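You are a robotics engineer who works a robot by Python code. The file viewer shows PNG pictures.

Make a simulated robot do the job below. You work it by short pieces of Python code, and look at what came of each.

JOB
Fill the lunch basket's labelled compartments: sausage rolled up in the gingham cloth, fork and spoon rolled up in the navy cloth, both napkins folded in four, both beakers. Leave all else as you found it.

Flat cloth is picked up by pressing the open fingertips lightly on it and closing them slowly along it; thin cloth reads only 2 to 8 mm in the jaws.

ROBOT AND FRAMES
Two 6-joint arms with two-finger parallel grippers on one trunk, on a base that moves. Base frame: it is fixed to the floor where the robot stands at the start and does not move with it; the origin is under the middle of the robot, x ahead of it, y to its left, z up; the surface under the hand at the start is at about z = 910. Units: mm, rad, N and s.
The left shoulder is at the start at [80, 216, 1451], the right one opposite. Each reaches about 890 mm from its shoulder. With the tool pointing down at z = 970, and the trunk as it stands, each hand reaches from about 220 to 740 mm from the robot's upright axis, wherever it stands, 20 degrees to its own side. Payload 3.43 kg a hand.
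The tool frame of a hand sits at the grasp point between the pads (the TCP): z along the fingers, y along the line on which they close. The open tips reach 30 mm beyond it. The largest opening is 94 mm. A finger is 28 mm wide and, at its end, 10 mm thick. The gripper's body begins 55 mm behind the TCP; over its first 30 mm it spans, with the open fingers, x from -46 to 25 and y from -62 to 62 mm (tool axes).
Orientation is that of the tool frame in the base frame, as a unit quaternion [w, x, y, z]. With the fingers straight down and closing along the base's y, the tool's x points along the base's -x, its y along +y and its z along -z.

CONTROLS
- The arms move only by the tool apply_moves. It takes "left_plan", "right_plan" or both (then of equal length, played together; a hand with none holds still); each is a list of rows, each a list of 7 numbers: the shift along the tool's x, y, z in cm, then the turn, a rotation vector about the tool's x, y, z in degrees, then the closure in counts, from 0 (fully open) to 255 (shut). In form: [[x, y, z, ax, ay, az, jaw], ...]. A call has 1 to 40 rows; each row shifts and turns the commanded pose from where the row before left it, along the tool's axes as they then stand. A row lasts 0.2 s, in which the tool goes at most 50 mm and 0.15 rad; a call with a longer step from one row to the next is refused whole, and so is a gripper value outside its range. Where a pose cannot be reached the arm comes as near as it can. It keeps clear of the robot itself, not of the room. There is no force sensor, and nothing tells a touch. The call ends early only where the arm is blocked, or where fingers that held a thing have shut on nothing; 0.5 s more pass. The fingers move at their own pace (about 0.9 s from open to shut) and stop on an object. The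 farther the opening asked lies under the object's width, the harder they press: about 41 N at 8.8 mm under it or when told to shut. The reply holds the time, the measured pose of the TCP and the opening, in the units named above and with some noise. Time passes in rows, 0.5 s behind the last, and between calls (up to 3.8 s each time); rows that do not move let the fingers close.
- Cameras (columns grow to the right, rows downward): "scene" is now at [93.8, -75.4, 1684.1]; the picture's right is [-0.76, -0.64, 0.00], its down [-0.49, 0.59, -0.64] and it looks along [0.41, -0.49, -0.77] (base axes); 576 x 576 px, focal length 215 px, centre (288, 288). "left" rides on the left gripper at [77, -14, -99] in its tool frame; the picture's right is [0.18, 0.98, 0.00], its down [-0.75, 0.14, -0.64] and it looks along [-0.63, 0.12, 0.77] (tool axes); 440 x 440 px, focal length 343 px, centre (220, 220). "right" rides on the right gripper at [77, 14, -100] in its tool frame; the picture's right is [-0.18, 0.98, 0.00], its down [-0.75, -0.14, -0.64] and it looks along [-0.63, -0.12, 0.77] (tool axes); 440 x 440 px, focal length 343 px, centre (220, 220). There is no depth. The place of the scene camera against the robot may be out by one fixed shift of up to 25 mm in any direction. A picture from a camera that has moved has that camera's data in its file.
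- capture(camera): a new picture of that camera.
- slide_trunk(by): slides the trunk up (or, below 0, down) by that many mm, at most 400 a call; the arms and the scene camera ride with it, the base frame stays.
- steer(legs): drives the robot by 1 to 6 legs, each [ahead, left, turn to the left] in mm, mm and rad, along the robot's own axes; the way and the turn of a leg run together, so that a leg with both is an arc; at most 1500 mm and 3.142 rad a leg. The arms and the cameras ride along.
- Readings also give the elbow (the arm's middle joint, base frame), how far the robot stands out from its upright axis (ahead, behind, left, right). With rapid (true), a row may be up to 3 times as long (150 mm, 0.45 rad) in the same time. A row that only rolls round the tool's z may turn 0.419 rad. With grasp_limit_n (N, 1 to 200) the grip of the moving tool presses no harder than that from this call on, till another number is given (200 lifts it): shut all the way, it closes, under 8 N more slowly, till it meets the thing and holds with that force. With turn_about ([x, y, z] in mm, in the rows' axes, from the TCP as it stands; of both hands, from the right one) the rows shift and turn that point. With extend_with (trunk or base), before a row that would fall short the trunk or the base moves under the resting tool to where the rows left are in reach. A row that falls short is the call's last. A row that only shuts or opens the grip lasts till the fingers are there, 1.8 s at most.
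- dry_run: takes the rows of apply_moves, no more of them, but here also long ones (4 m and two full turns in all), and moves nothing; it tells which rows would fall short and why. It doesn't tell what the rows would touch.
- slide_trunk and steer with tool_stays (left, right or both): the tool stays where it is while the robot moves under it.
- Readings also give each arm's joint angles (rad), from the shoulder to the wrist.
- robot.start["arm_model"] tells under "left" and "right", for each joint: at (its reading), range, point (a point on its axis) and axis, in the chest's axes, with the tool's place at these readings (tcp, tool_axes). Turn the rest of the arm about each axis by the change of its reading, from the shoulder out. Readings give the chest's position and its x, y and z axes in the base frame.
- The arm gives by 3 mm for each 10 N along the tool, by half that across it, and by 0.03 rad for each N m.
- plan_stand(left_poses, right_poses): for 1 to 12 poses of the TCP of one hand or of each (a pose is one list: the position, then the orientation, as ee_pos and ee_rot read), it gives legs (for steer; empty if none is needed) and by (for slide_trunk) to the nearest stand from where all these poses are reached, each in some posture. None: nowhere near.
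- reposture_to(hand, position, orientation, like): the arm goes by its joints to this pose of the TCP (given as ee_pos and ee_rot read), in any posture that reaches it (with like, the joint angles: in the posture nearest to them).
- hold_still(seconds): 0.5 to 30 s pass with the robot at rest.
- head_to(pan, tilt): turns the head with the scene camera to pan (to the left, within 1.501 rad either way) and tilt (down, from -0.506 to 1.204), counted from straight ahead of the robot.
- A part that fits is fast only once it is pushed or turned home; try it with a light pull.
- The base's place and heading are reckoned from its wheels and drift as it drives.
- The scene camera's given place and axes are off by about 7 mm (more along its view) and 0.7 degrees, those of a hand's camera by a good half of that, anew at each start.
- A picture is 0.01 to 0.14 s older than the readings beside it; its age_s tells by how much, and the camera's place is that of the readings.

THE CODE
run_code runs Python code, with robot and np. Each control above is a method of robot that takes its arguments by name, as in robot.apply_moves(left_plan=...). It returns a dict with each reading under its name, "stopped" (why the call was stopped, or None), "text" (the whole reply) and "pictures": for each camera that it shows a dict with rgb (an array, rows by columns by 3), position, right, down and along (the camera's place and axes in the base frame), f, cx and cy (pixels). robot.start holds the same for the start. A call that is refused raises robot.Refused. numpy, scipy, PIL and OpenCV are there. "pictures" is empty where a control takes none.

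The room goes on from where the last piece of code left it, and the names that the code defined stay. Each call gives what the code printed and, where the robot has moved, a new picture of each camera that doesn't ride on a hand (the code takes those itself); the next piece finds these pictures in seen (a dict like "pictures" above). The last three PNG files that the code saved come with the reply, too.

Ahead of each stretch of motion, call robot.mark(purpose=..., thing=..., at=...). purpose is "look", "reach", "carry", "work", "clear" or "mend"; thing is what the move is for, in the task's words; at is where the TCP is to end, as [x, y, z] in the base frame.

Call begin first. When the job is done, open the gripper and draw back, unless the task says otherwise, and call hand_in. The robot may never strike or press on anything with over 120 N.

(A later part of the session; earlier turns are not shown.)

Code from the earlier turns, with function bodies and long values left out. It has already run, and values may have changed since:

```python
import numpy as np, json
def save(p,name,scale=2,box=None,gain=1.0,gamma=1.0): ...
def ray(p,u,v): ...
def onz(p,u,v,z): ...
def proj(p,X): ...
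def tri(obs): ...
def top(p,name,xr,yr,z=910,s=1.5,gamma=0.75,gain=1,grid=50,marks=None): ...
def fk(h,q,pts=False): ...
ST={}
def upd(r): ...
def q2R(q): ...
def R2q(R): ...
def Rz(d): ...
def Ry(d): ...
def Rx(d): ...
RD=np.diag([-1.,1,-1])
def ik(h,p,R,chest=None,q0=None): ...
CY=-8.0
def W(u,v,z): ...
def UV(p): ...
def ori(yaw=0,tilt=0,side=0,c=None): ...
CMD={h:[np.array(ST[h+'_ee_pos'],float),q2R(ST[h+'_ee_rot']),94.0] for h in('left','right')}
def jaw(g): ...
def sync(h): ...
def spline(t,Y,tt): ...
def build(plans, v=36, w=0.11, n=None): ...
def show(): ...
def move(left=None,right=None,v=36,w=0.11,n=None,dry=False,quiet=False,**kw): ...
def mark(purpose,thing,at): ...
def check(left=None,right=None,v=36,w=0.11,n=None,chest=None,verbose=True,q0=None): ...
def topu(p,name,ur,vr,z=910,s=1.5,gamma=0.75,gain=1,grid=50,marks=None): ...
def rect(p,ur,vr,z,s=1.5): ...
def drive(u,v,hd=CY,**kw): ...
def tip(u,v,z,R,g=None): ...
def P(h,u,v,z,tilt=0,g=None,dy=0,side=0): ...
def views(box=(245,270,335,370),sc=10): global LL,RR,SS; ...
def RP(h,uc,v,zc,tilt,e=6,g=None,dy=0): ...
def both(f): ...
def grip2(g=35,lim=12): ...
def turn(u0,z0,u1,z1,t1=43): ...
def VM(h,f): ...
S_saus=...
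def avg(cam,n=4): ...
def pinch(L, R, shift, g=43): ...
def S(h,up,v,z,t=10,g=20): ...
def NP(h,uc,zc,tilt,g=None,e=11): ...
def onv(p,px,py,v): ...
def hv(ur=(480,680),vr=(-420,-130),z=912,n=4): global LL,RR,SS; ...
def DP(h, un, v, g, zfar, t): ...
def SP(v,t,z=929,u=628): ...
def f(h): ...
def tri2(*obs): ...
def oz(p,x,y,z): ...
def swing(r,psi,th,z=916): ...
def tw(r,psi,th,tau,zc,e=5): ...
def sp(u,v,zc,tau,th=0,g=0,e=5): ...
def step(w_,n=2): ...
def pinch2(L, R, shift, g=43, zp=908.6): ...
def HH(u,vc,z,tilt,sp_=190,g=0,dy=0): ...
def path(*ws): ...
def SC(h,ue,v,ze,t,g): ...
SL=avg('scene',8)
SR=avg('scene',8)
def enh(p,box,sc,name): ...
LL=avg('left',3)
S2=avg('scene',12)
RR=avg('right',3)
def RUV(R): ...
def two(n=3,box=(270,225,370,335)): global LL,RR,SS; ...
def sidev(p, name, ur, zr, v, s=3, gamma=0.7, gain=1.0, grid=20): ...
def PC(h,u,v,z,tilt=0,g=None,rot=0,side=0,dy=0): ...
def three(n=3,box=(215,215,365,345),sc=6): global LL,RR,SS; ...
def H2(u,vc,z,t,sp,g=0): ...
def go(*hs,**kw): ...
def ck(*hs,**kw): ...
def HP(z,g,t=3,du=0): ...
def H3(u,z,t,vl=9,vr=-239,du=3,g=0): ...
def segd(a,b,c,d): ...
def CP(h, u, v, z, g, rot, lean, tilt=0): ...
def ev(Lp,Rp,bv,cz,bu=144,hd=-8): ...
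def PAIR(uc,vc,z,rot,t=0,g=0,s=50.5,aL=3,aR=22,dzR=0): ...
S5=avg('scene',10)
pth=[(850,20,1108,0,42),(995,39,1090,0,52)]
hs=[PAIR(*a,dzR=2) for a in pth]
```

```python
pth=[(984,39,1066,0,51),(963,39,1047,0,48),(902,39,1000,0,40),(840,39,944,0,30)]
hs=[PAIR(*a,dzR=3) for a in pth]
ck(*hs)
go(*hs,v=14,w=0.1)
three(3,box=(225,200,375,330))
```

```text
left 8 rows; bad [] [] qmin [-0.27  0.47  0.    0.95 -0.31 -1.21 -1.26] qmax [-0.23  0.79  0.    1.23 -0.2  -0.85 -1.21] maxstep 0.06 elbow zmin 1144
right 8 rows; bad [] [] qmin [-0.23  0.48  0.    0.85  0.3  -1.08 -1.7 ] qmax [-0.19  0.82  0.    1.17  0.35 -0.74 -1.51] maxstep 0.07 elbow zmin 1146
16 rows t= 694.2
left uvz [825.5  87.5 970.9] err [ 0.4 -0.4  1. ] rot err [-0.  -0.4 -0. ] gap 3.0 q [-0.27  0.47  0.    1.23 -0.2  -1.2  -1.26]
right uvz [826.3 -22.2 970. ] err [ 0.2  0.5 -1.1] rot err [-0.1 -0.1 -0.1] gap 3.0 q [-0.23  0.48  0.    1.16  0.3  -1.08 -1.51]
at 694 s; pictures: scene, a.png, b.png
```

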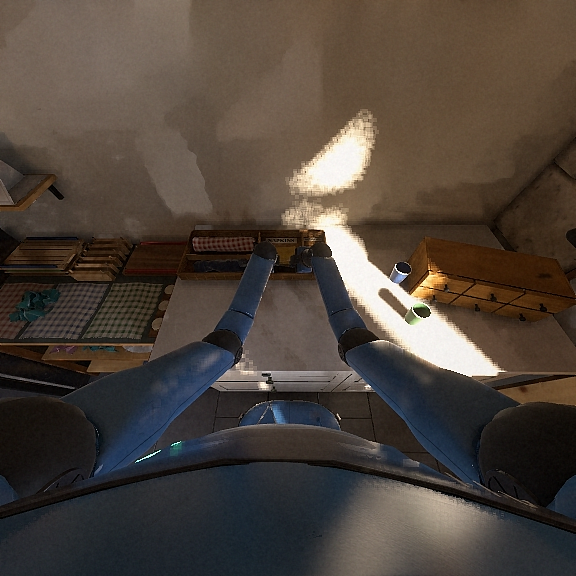

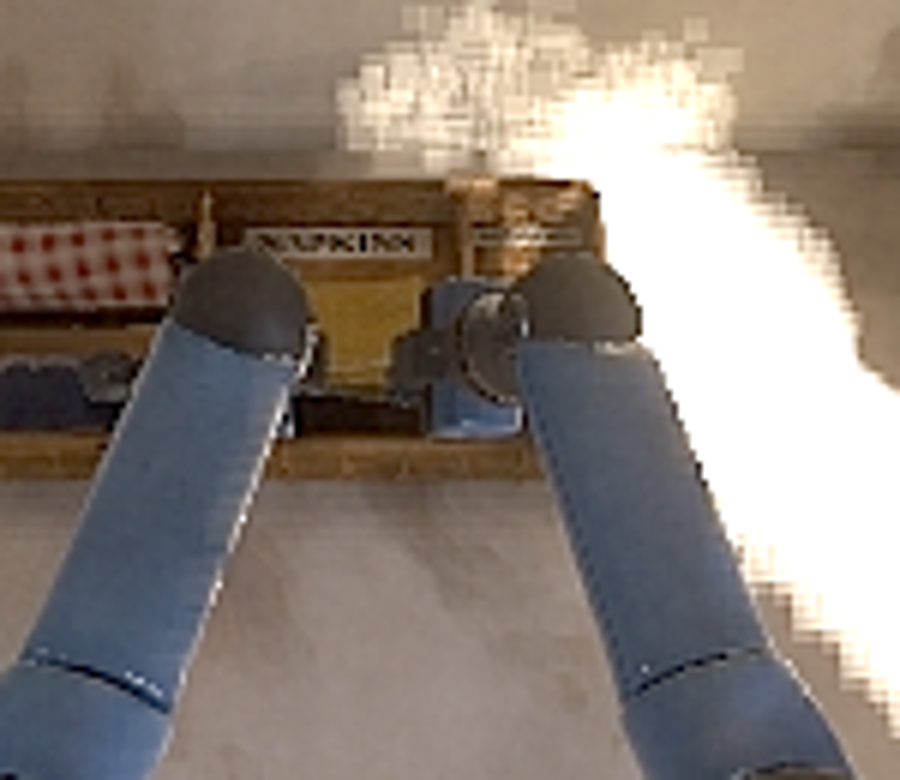

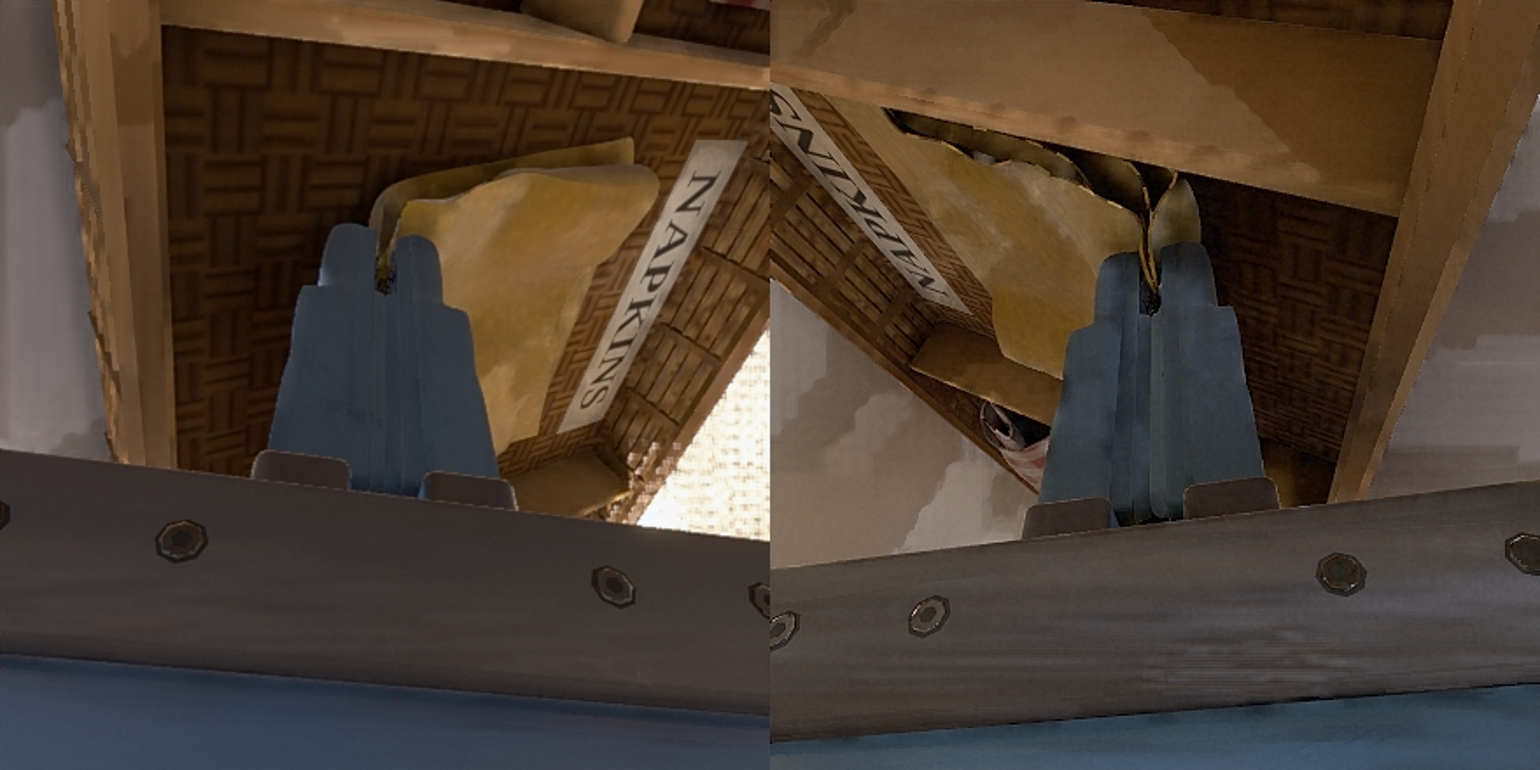

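```python
hs=[PAIR(837,39,935,0,30,0,dzR=4),PAIR(834,39,935,0,30,20,dzR=4),PAIR(818,39,960,0,30,22,dzR=3),PAIR(785,40,1030,0,30,30,s=75,aR=14)]
ck(*hs)
mark('clear','first napkin',hs[-1][0][0])
go(*hs,v=22,n=[1,3,2,2])
three(4,box=(225,200,375,330))
```

```text
left 6 rows; bad [] [] qmin [-0.28  0.35  0.    1.21 -0.2  -1.54 -1.35] qmax [-0.25  0.47  0.    1.69 -0.18 -1.18 -1.25] maxstep 0.15 elbow zmin 1123
right 6 rows; bad [] [] qmin [-0.27  0.36  0.    1.15  0.11 -1.45 -1.52] qmax [-0.23  0.49  0.    1.65  0.3  -1.06 -1.35] maxstep 0.15 elbow zmin 1124
10 rows t= 697.5
left uvz [ 770.6  113.1 1056.2] err [ 0.5 -0.3  0.3] rot err [ 0.3 -0.1 -0.1] gap 28.1 q [-0.25  0.35  0.    1.69 -0.18 -1.54 -1.35]
right uvz [ 770.6  -41.1 1054.1] err [ 0.2  1.1 -1.1] rot err [-0.   0.2 -0.1] gap 28.1 q [-0.27  0.36  0.    1.65  0.1  -1.45 -1.35]
at 698 s; pictures: scene, a.png, b.png
```

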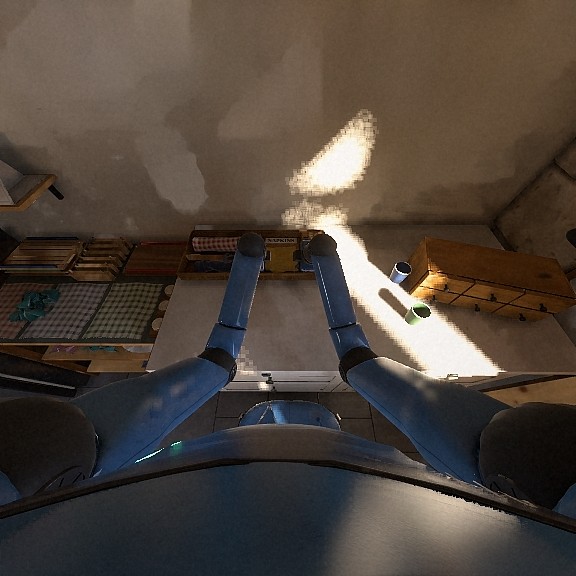

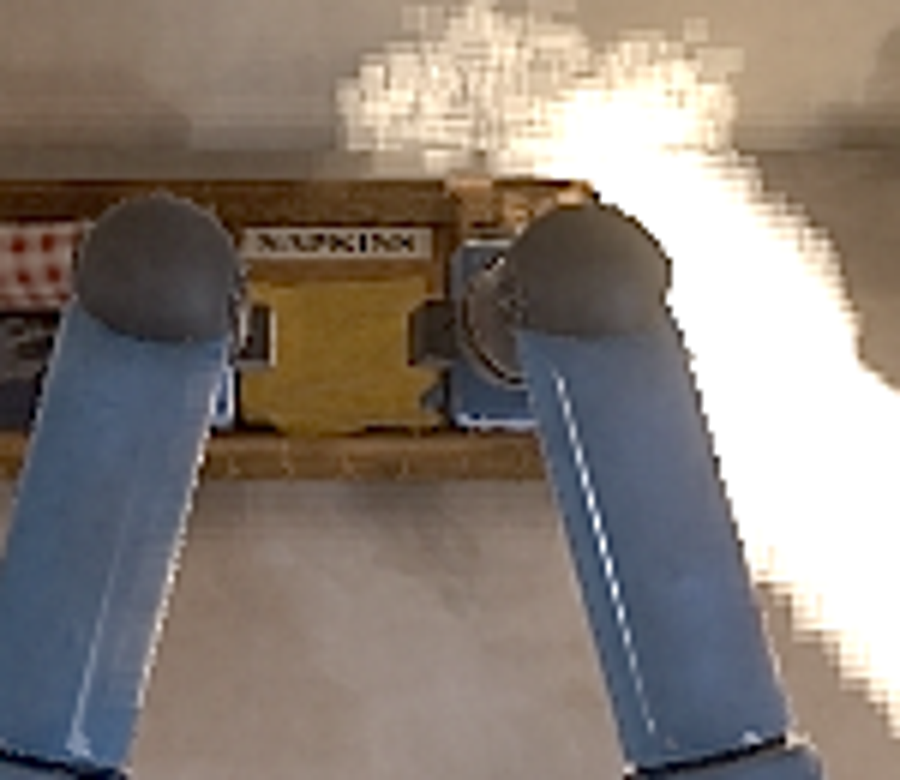

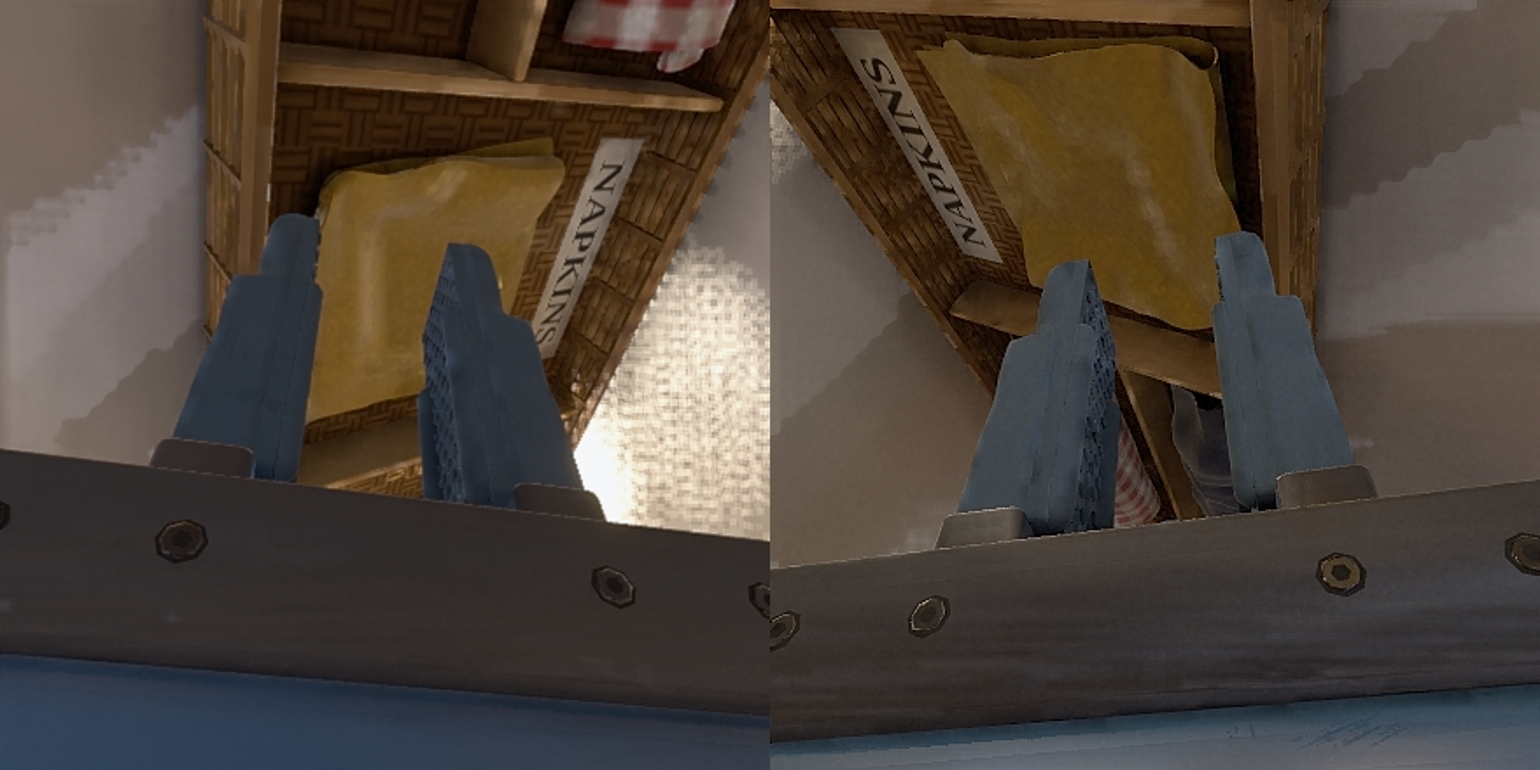

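```python
for k,v in list(globals().items()):
    if isinstance(v,dict) and 'rgb' in v and v['rgb'].shape[0]==576:
        a=UV(np.array(v['along'])); print(k,np.round(UV(np.array(v['position']))),round(np.degrees(np.arctan2(a[1],a[0]))),round(np.degrees(np.arcsin(-a[2]))))
```

```text
S0 [ 262. -103. 1724.] 0 57
SA [ 103.  -62. 1684.] -42 50
S1 [ 262. -103. 1724.] 0 57
S2 [ 262. -103. 1724.] 0 57
S5 [ 261.    2. 1724.] 0 57
S8 [ 260.  258. 1727.] 0 57
S9 [ 260.  258. 1727.] 0 57
SS [ 261.    0. 1671.] 0 57
S_saus [ 261.  258. 1724.] 0 57
SL [ 199.    7. 1759.] 77 37
SR [ 200. -214. 1759.] -77 37
p0 [ 103.  -62. 1684.] -42 50
s0 [ 103.  -62. 1684.] -42 50
hvS [ 262. -103. 1724.] 0 57
S3 [ 262. -103. 1724.] 0 57
S4 [ 262. -103. 1724.] 0 57
at 698 s; pictures: none, as the robot has not moved
```

```python
save(SL,'a.png',2.4,gamma=0.65); save(SR,'b.png',2.4,gamma=0.65); save(S_saus,'c.png',5,box=(0,200,260,420),gamma=0.65)
```

```text
at 698 s; pictures: a.png, b.png, c.png
```

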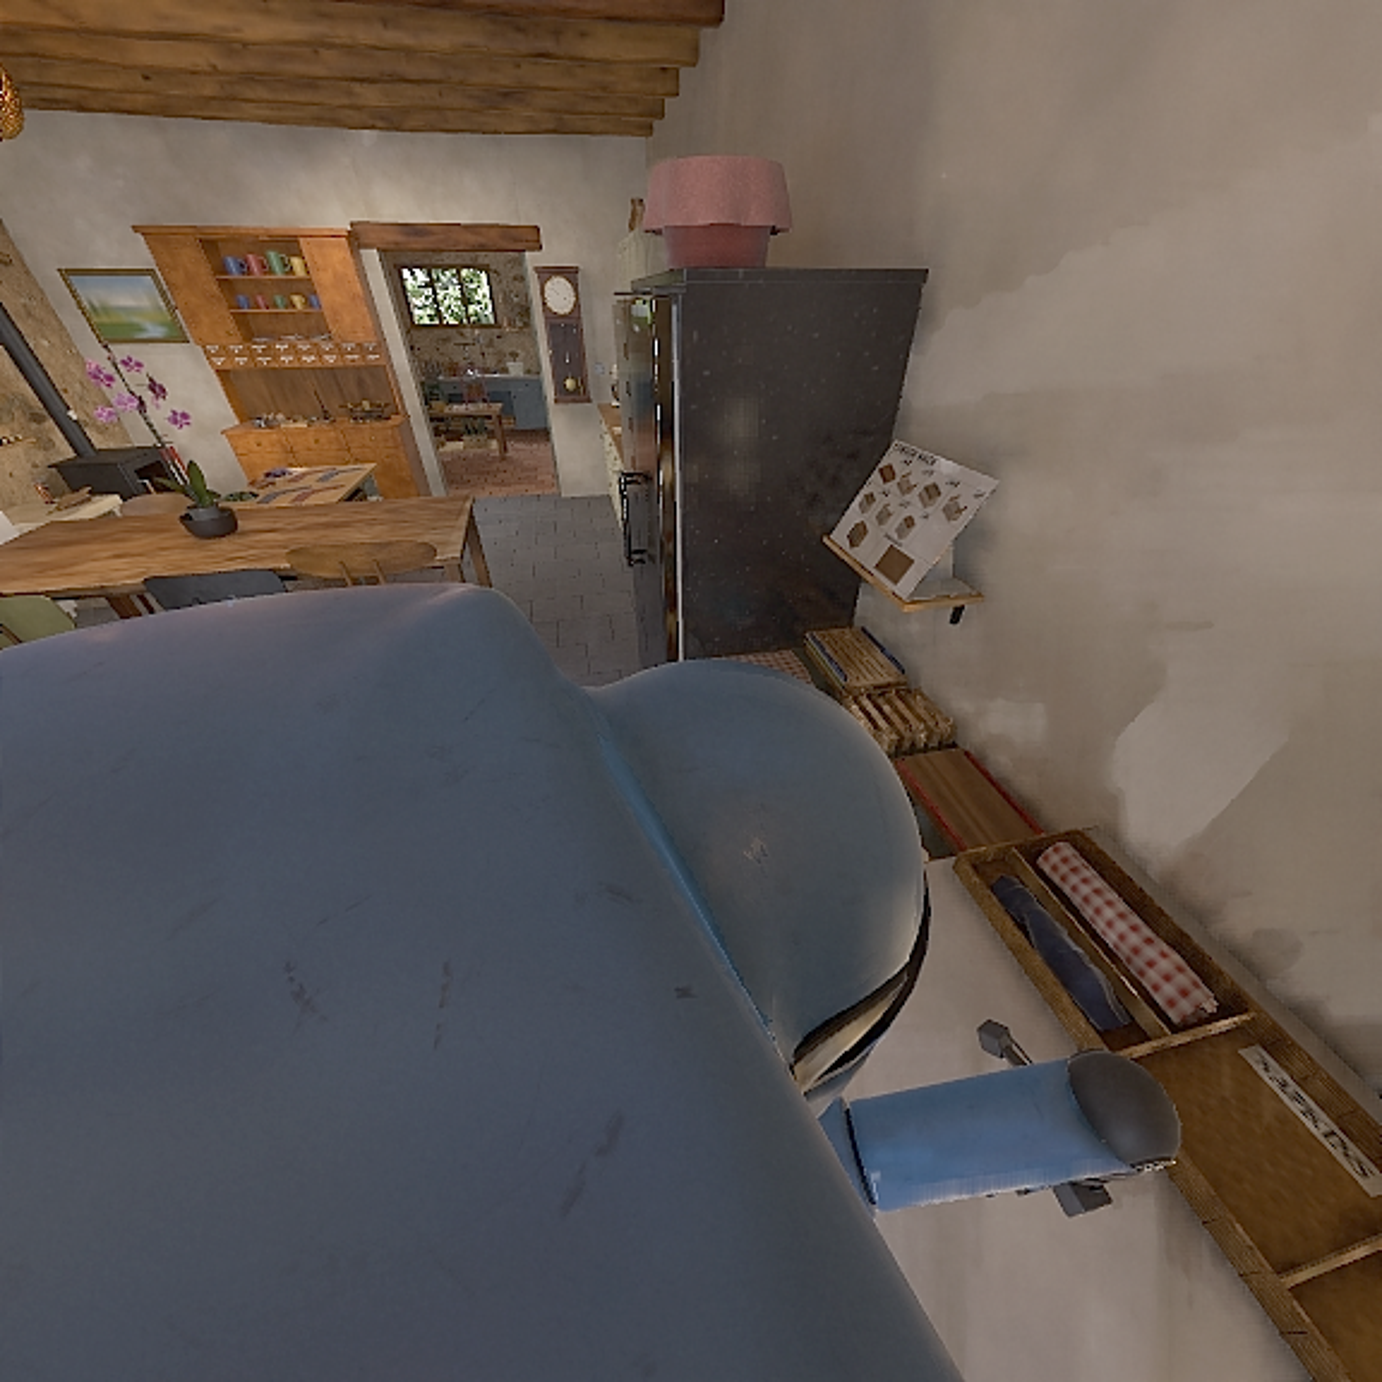

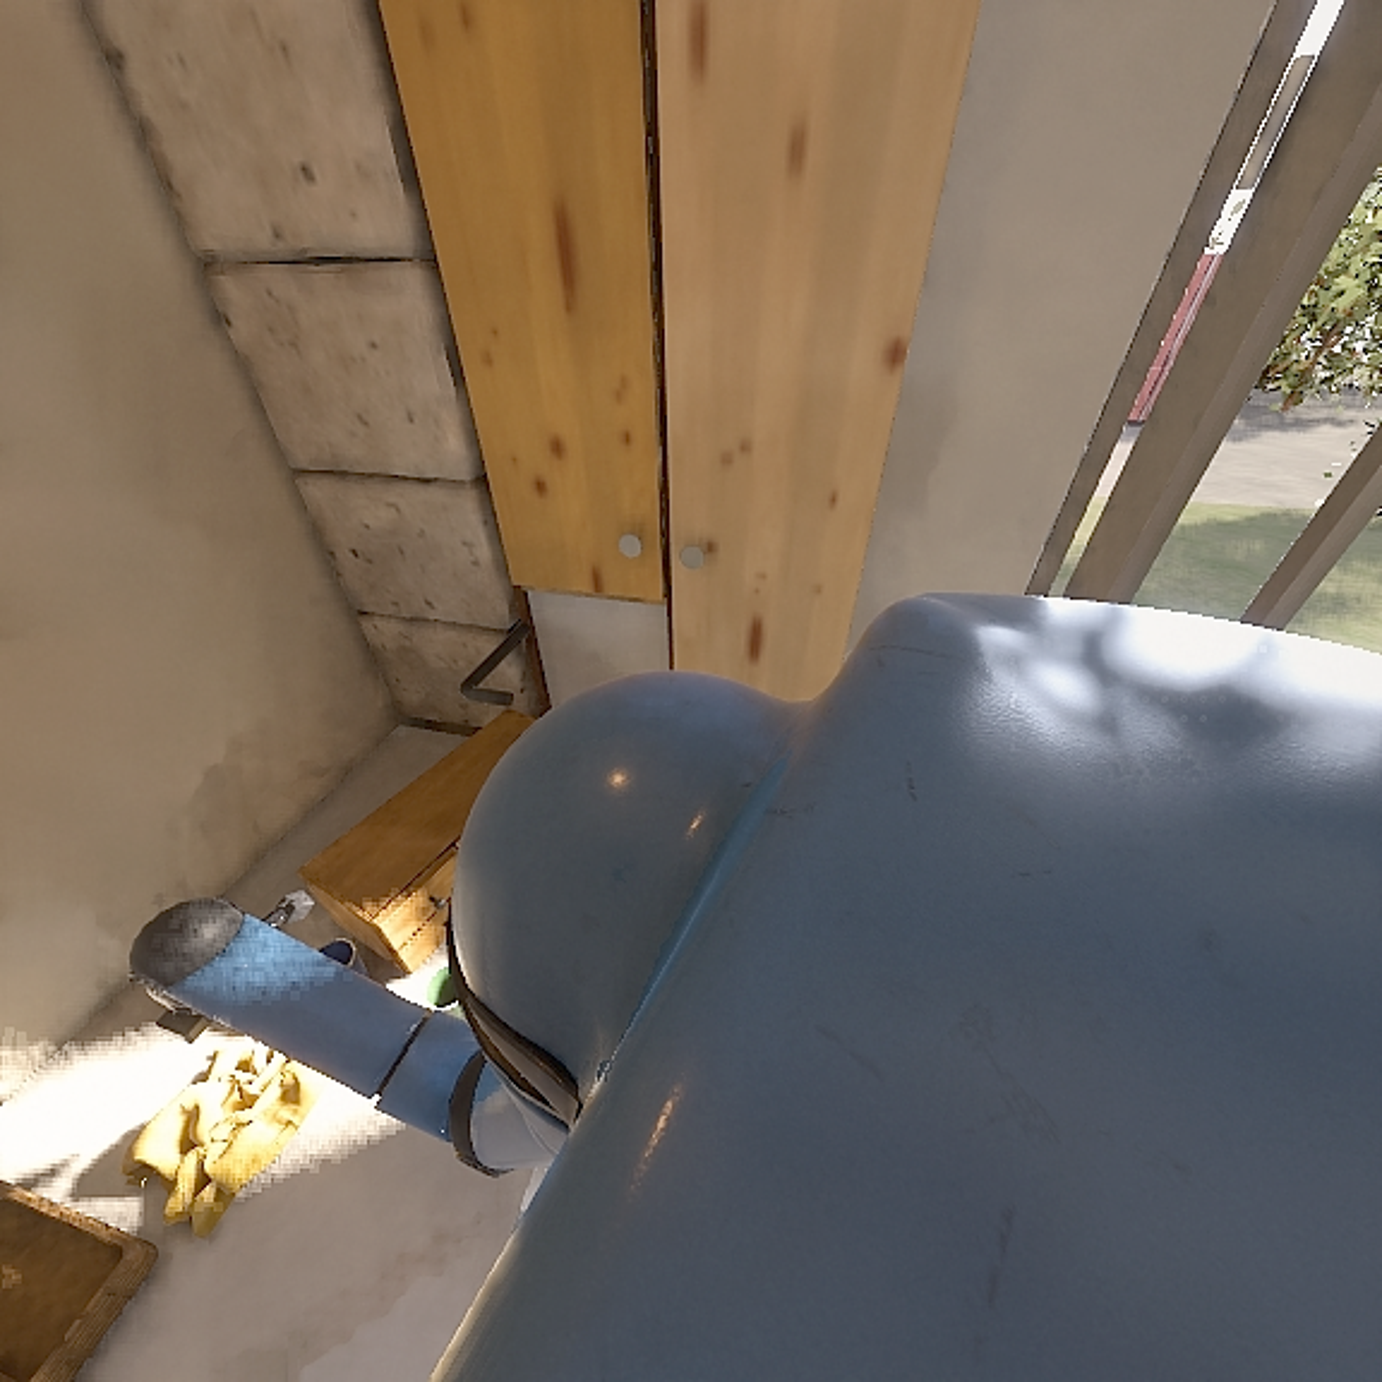

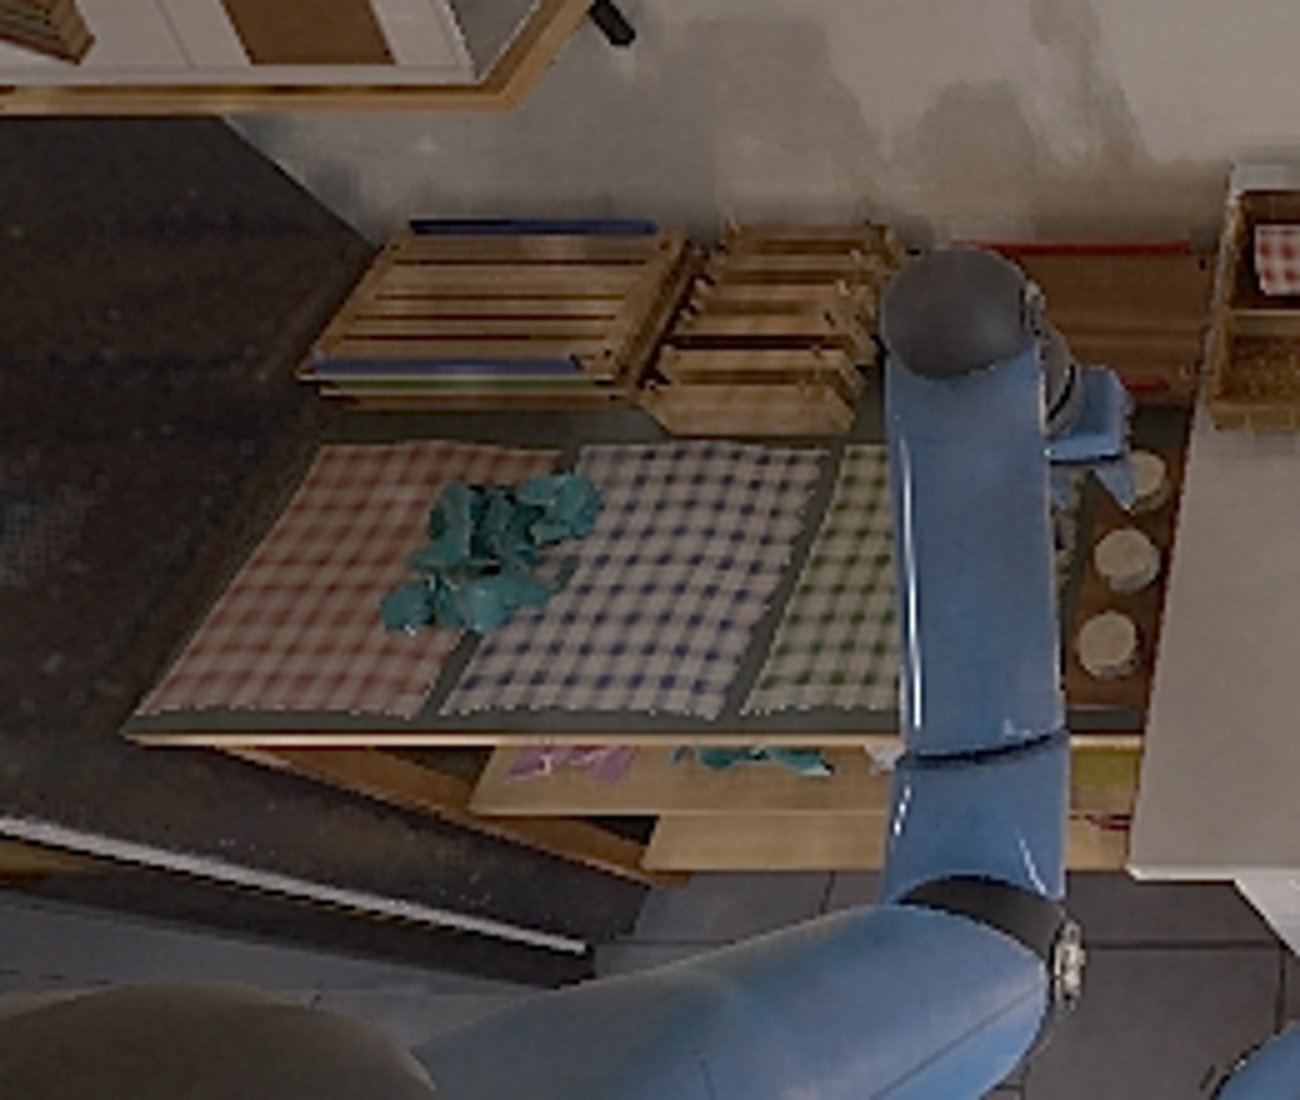

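```python
print('heap near-left',tri2((S2,9/6,230+540/6),(S5,131/6,230+543/6),(S_saus,382/5,200+605/5)))
print('heap far-right',tri2((S2,300/6,230+402/6),(S5,418/6,230+408/6),(S_saus,603/5,200+490/5)))
print('blue towel near-left',tri2((S2,55/6,230+669/6),(S5,188/6,230+675/6),(S_saus,441/5,200+711/5)))
print('blue towel far-right',tri2((S2,583/6,230+355/6),(S5,696/6,230+361/6),(S_saus,827/5,200+450/5)))
print('shelf corner',tri2((S2,203/6,230+789/6),(S5,301/6,230+795/6),(S_saus,470/5,200+810/5)))
for z in (840,860,880): print(z,'table front-left',oz(S_saus,125/5,200+738/5,z),'front right',oz(S_saus,1140/5,200+738/5,z))
print('fridge foot',oz(S_saus,592/5,200+985/5,0),oz(S_saus,650/5,200+885/5,0))
print(robot.hold_still.__doc__ if hasattr(robot.hold_still,'__doc__') else '', ST['stands out'])
```

```text
heap near-left (array([ 680.3, 1248.8,  790.9]), array([1.2, 1.6, 1.5]))
heap far-right (array([ 802.6, 1090.5,  793.3]), array([1.2, 2.4, 1.2]))
blue towel near-left (array([ 580.3, 1153.2,  779.3]), array([0.3, 2.6, 2.9]))
blue towel far-right (array([856.1, 889.2, 781.7]), array([1.9, 2.8, 0.9]))
shelf corner (array([ 580.6, 1398.8,  422.2]), array([1.2, 3.6, 4.5]))
840 table front-left [ 541.5 1347.4  840. ] front right [535.8 505.5 840. ]
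860 table front-left [ 535.1 1322.7  860. ] front right [529.5 499.9 860. ]
880 table front-left [ 528.8 1298.1  880. ] front right [523.3 494.3 880. ]
fridge foot [ 443.6 1476.7    0. ] [ 578.4 1446.     0. ]
None [660.0, 370.0, 360.0, 360.0]
at 698 s; pictures: none, as the robot has not moved
```

```python
print('shelf corner',tri2((SL,905/2.4,610/2.4),(S_saus,515/5,200+105/5)))
for z in (800,900): print('chair',z,oz(SL,435/2.4,550/2.4,z),oz(SL,285/2.4,555/2.4,z),'blue chair',oz(SL,275/2.4,575/2.4,z))
print('table corner',oz(SL,475/2.4,497/2.4,760),oz(SL,460/2.4,560/2.4,760))
print('fridge front',onv(SL,680/2.4,600/2.4,1450),onv(SL,622/2.4,480/2.4,1800))
```

```text
shelf corner (array([ 952.1,  986.7, 1152.8]), array([4., 4.]))
chair 800 [-477.1 2603.6  800. ] [-1156.7  2694.9   800. ] blue chair [-1112.6  2457.9   800. ]
chair 900 [-406.6 2332.9  900. ] [-1015.3  2414.7   900. ] blue chair [-975.8 2202.4  900. ]
table corner [-401.6 3579.4  760. ] [-367.3 2553.2  760. ]
fridge front [ 488.61148402 1450.         1002.97137375] [ 368.56648535 1800.         1281.8669508 ]
at 698 s; pictures: none, as the robot has not moved
```

```python
mark('reach','second napkin (teal heap on the side table)',W(740,1165,850))
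drive(143,950)
r=robot.hold_still(seconds=0.5); upd(r); sync('left'); sync('right'); show()
S6=avg('scene',10)
save(S6,'a.png',7,box=(170,250,330,380),gamma=0.6)
save(S6,'b.png',2,gamma=0.7)
```

```text
stopped stopped in leg 1: the robot was blocked (the scanner: something stands in the base's way); the commanded pose is now the measured one base uv [145.2 405.9   0. ] -7.96 chest [199.2, 382.4, 1450.3]
left uvz [ 770.7  519.6 1056.4] err [0. 0. 0.] rot err [0. 0. 0.] gap 28.1 q [-0.25  0.35  0.    1.7  -0.18 -1.54 -1.35]
right uvz [ 771.4  365.4 1054.1] err [0. 0. 0.] rot err [0. 0. 0.] gap 28.1 q [-0.27  0.36  0.    1.65  0.1  -1.45 -1.35]
at 705 s; pictures: scene, a.png, b.png
```

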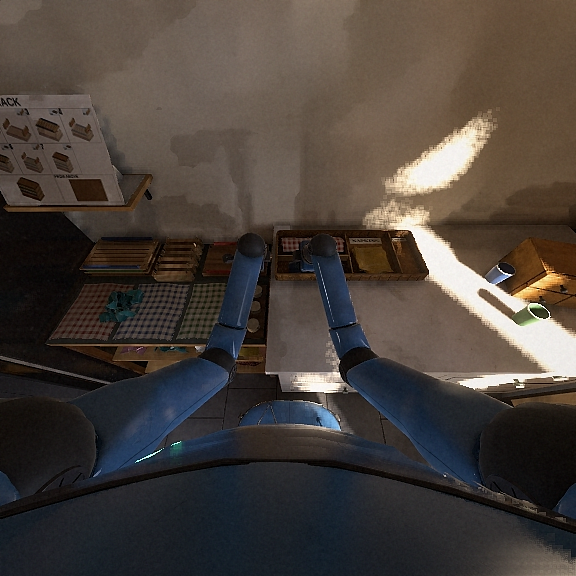

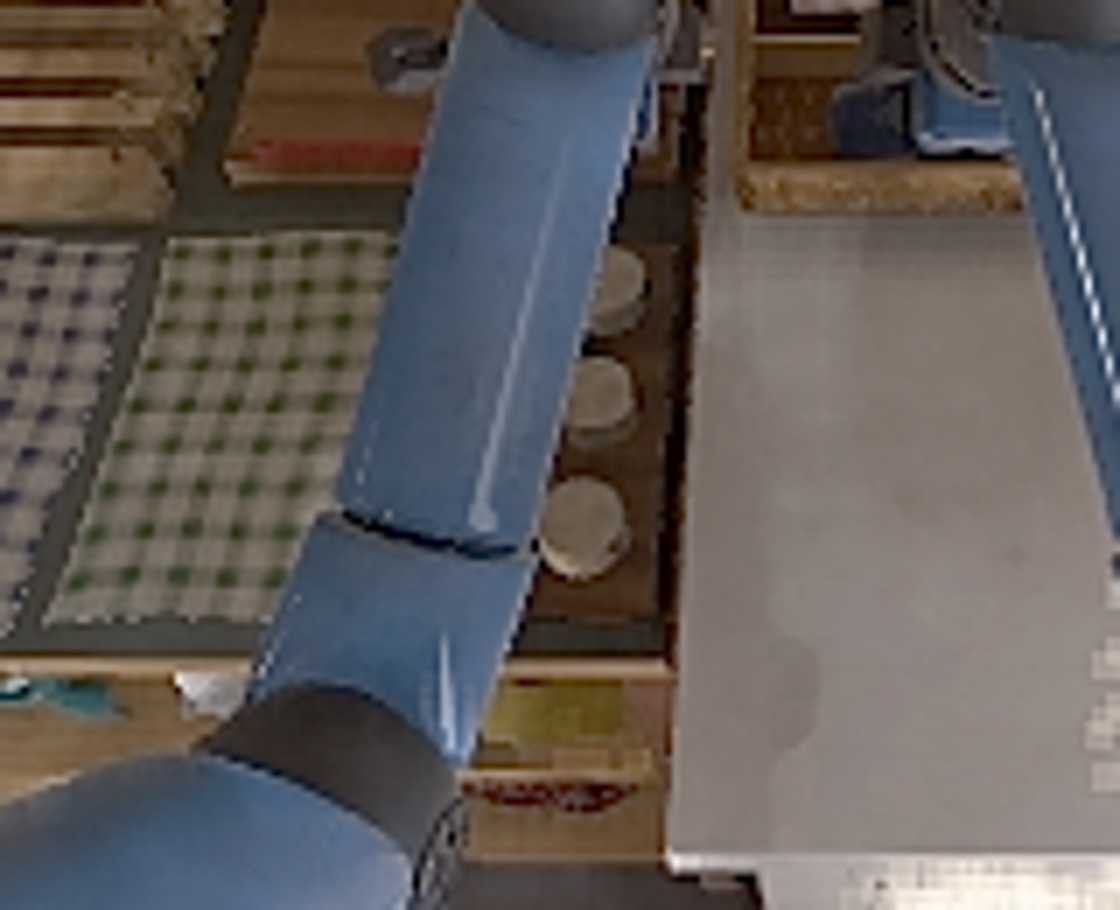

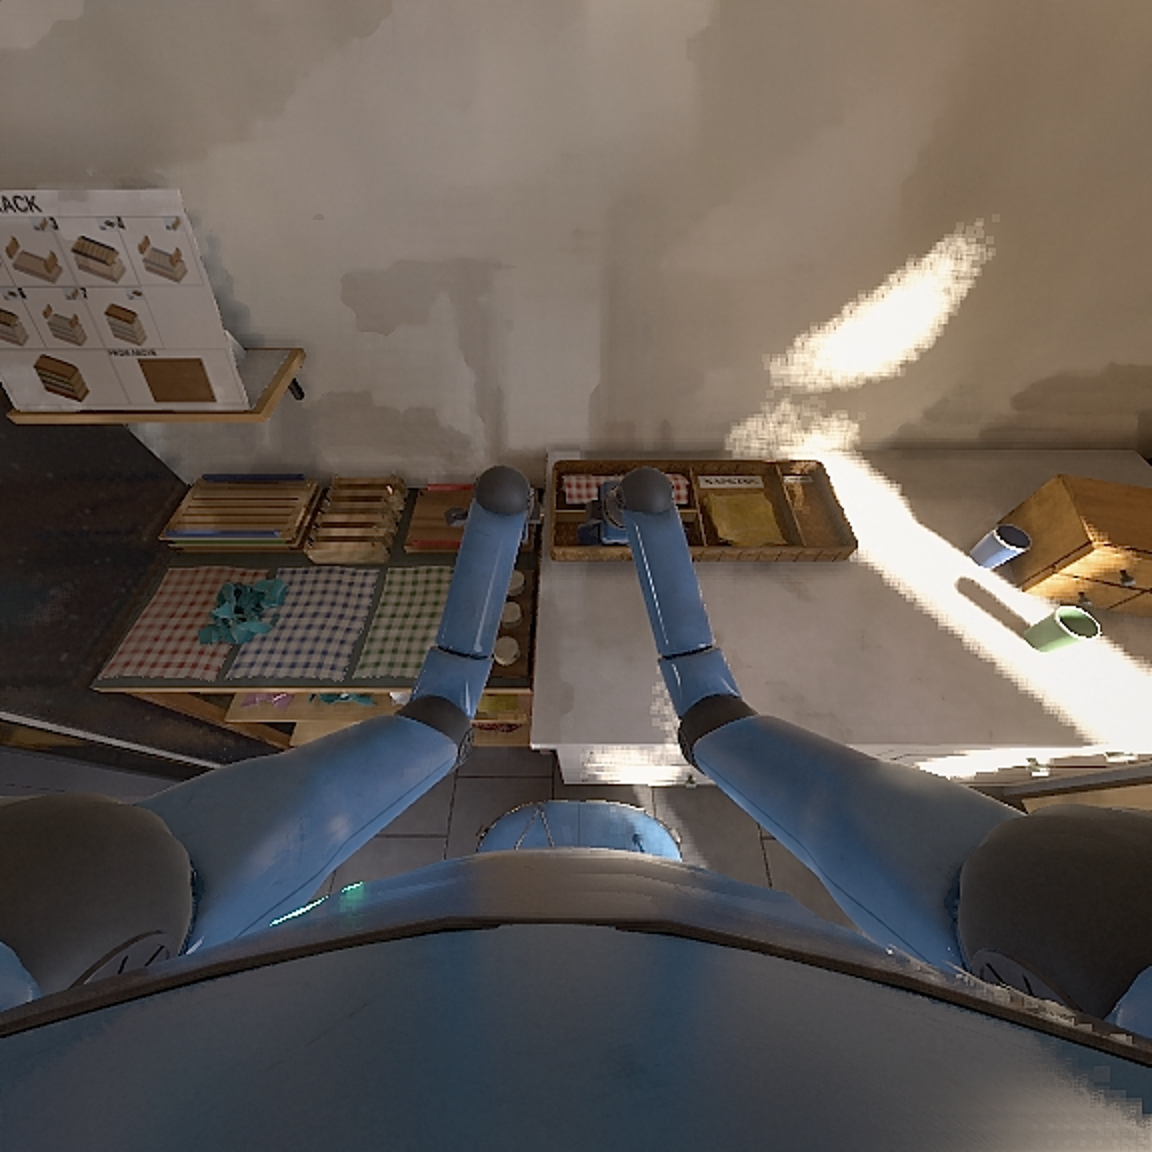

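```python
Lw=[PC('left',660,680,1030,14,50,-45),PC('left',530,810,1010,0,70,-100,8)]
check(Lw,None)
print(RUV(Lw[-1][1]))
mark('look','the thing that stands in the base\'s way',Lw[-1][0])
move(Lw,None,v=40,w=0.13)
LL=avg('left',4); save(LL,'a.png',2.4,gamma=0.7)
print(UV(LL['position']),UV(np.array(LL['along'])))
```

```text
left 17 rows; bad [ 8  9 10 11 12 13 14 15 16 17] [  5.  10.  14.  16.  36.  65.  93. 118. 138. 152.] qmin [-0.25 -0.02  0.    1.69 -0.18 -2.01 -3.  ] qmax [ 0.38  0.35  0.    2.19  0.23 -1.54 -1.35] maxstep 0.18 elbow zmin 1088
[[ 0.98 -0.17  0.14]
 [-0.17 -0.98  0.  ]
 [ 0.14 -0.02 -0.99]]
15 rows t= 707.0
left uvz [ 658.5  680.7 1057.5] err [ 132.6 -130.1   17.8] rot err [-16.4   4.8  55.1] gap 50.0 q [ 0.23  0.24  0.    1.93  0.23 -2.01 -2.44]
right uvz [ 771.2  365.6 1054.2] err [-0.1  0.2  0.1] rot err [0. 0. 0.] gap 28.1 q [-0.27  0.36  0.    1.65  0.1  -1.45 -1.35]
[ 682.46172533  759.29149392 1151.90670546] [-0.20476102 -0.66486767 -0.7183    ]
at 707 s; pictures: scene, a.png
```

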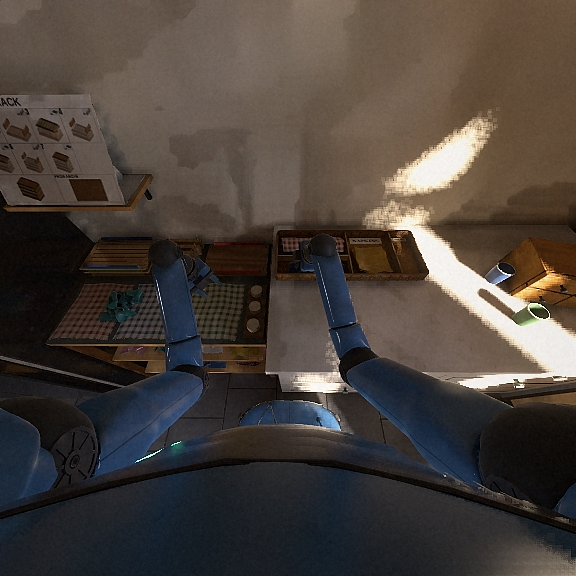

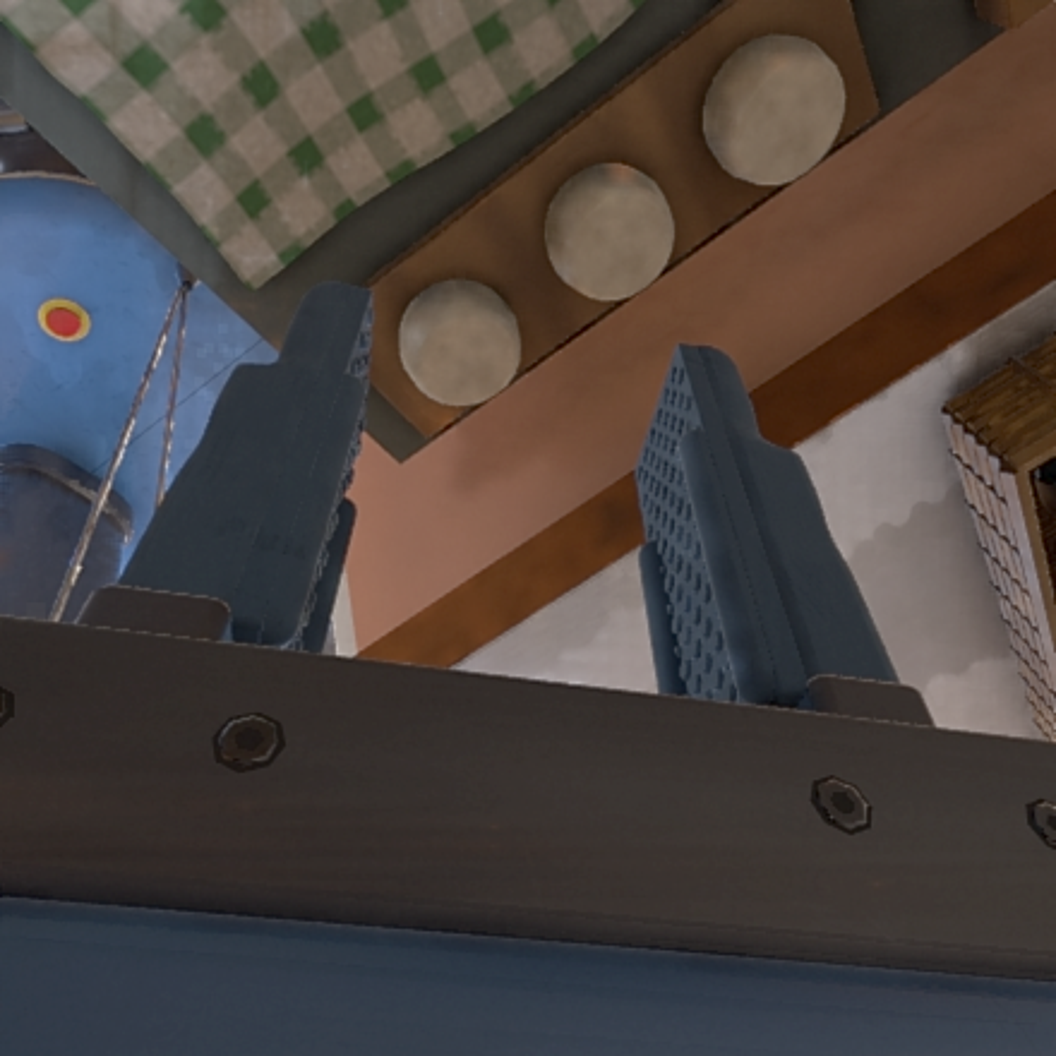

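```python
sync('left')
def LK(u,v,z,yaw,tilt,bear):
    # tilt in the arm's plane (bearing), camera yaw about the tool
    return tip(u,v,z,Rz(CY+bear)@Ry(-tilt)@Rz(yaw-bear)@RD,50)
for u,v,z,yaw,t,b in [(520,850,980,-140,10,38),(520,850,980,-130,10,38),(560,900,950,-135,5,40),(480,900,960,-125,6,48),(600,850,980,-145,10,30)]:
    p=LK(u,v,z,yaw,t,b); print(u,v,z,yaw,t); check([p],None)
    print('   cam along',np.round(UV(p[1]@np.array([-0.63,0.12,0.77])),2))
```

```text
520 850 980 -140 10
left 7 rows; bad [2 3 6 7] [ 2.  2.  6. 17.] qmin [ 0.23  0.    0.    1.93 -0.02 -2.01 -3.  ] qmax [ 0.62  0.24  0.    2.08  0.23 -1.91 -2.45] maxstep 0.12 elbow zmin 1088
   cam along [-0.29 -0.41 -0.87]
520 850 980 -130 10
left 7 rows; bad [2] [2.] qmin [ 0.23  0.    0.    1.93 -0.   -2.01 -2.92] qmax [ 0.66  0.24  0.    2.08  0.23 -1.91 -2.45] maxstep 0.09 elbow zmin 1088
   cam along [-0.2  -0.47 -0.86]
560 900 950 -135 5
left 7 rows; bad [7] [8.] qmin [ 0.23  0.18  0.    1.75 -0.01 -2.01 -3.  ] qmax [ 0.68  0.24  0.    1.93  0.23 -1.86 -2.45] maxstep 0.11 elbow zmin 1101
   cam along [-0.31 -0.49 -0.82]
480 900 960 -125 6
left 9 rows; bad [2 3 4] [3. 3. 3.] qmin [ 0.23  0.04  0.    1.93 -0.   -2.01 -3.  ] qmax [ 0.82  0.24  0.    2.02  0.23 -1.91 -2.45] maxstep 0.09 elbow zmin 1090
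   cam along [-0.21 -0.52 -0.83]
600 850 980 -145 10
left 6 rows; bad [6] [13.] qmin [ 0.23  0.17  0.    1.87 -0.01 -2.01 -3.  ] qmax [ 0.53  0.24  0.    1.93  0.23 -1.87 -2.45] maxstep 0.14 elbow zmin 1100
   cam along [-0.32 -0.39 -0.87]
at 707 s; pictures: none, as the robot has not moved
```

```python
sync('right')
Rw=[tip(620,430,1005,Rz(CY+30)@Ry(-18)@Rz(100-30)@RD,50),LK(480,500,985,120,12,50)]
ok=check(None,Rw)
print(ev(CMD['left'],Rw[-1],406,1450))
r=move(None,Rw,dry=True)
if ok and 'every row' in r['text']:
    mark('look','the thing that stands in the base\'s way',Rw[-1][0])
    move(None,Rw,v=40,w=0.13)
    RR=avg('right',4); save(RR,'a.png',2.4,gamma=0.7)
    print(UV(RR['position']),UV(np.array(RR['along'])))
```

```text
right 10 rows; bad [] [] qmin [-0.88  0.06  0.    1.65 -0.01 -1.88 -1.35] qmax [-0.27  0.36  0.    2.03  0.1  -1.45 -1.2 ] maxstep 0.08 elbow zmin 1091
(array([0.1, 0. ]), array([217., 196., 303., 276.]), array([ 0.23,  0.24,  0.  ,  1.93,  0.23, -2.01, -2.45]), array([-0.88,  0.06,  0.  ,  2.03, -0.  , -1.88, -1.21]))
10 rows; every row is in reach
9 rows t= 709.9
left uvz [ 658.5  680.9 1057.5] err [0.1 0.2 0. ] rot err [-0.1 -0.  -0. ] gap 50.0 q [ 0.23  0.24  0.    1.93  0.23 -2.01 -2.45]
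right uvz [ 476.8  493.9 1013.8] err [ 0.8 -1.4 -0.5] rot err [-0.3  0.1  0.1] gap 50.0 q [-0.88  0.06  0.    2.02 -0.   -1.88 -1.22]
[ 492.70830123  403.96146716 1103.67195412] [-0.1181788   0.71945437 -0.6845    ]
at 710 s; pictures: scene, a.png
```

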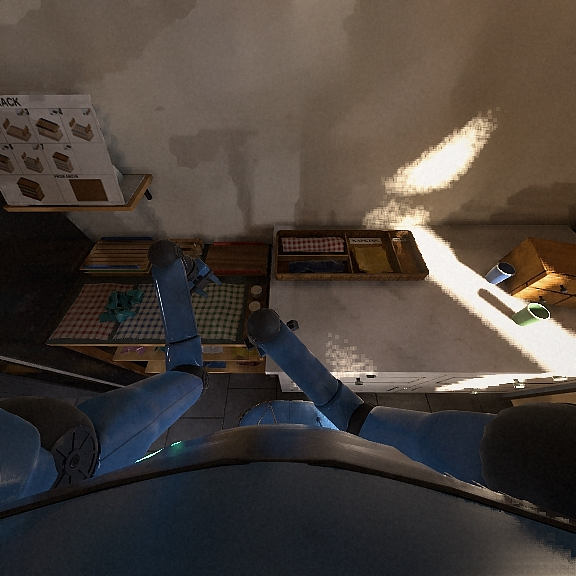

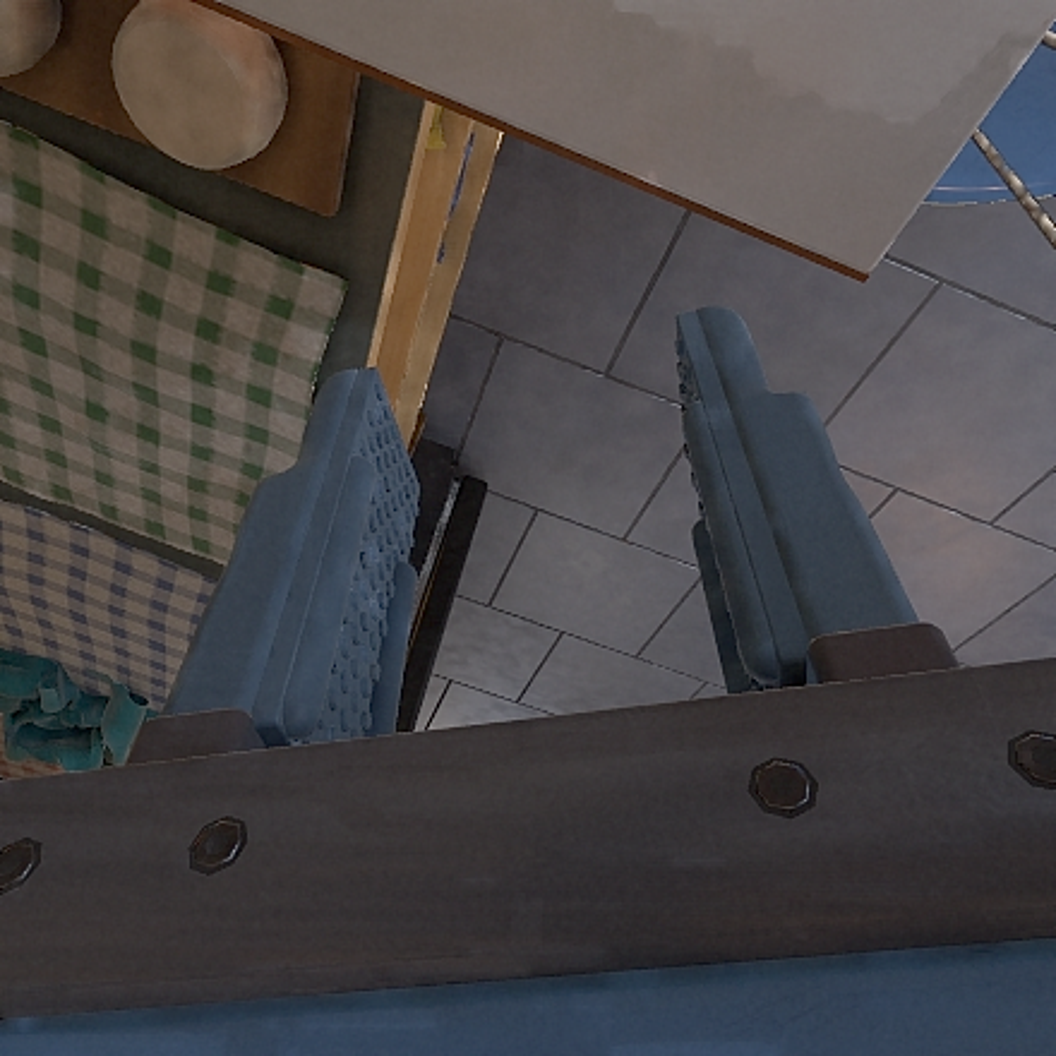

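```python
topu(RR,'a.png',(-500,800),(200,1800),0,0.6,gamma=0.6,grid=100)
S7=avg('scene',8); topu(S7,'b.png',(-200,900),(-300,1700),0,0.6,gamma=0.6,grid=100)
print(ST['stands out'])
print(robot.plan_stand(left_poses=[[*map(float,W(740,1165,830)),0,0,1,0]]))
```

```text
[560.0, 370.0, 390.0, 380.0]
{'stopped': None, 'text': 'legs: [[75.0, 300.0, 0.0]]\nby: -200.0', 'legs': [[75.0, 300.0, 0.0]], 'by': -200.0, 'pictures': {}}
at 710 s; pictures: scene, a.png, b.png
```

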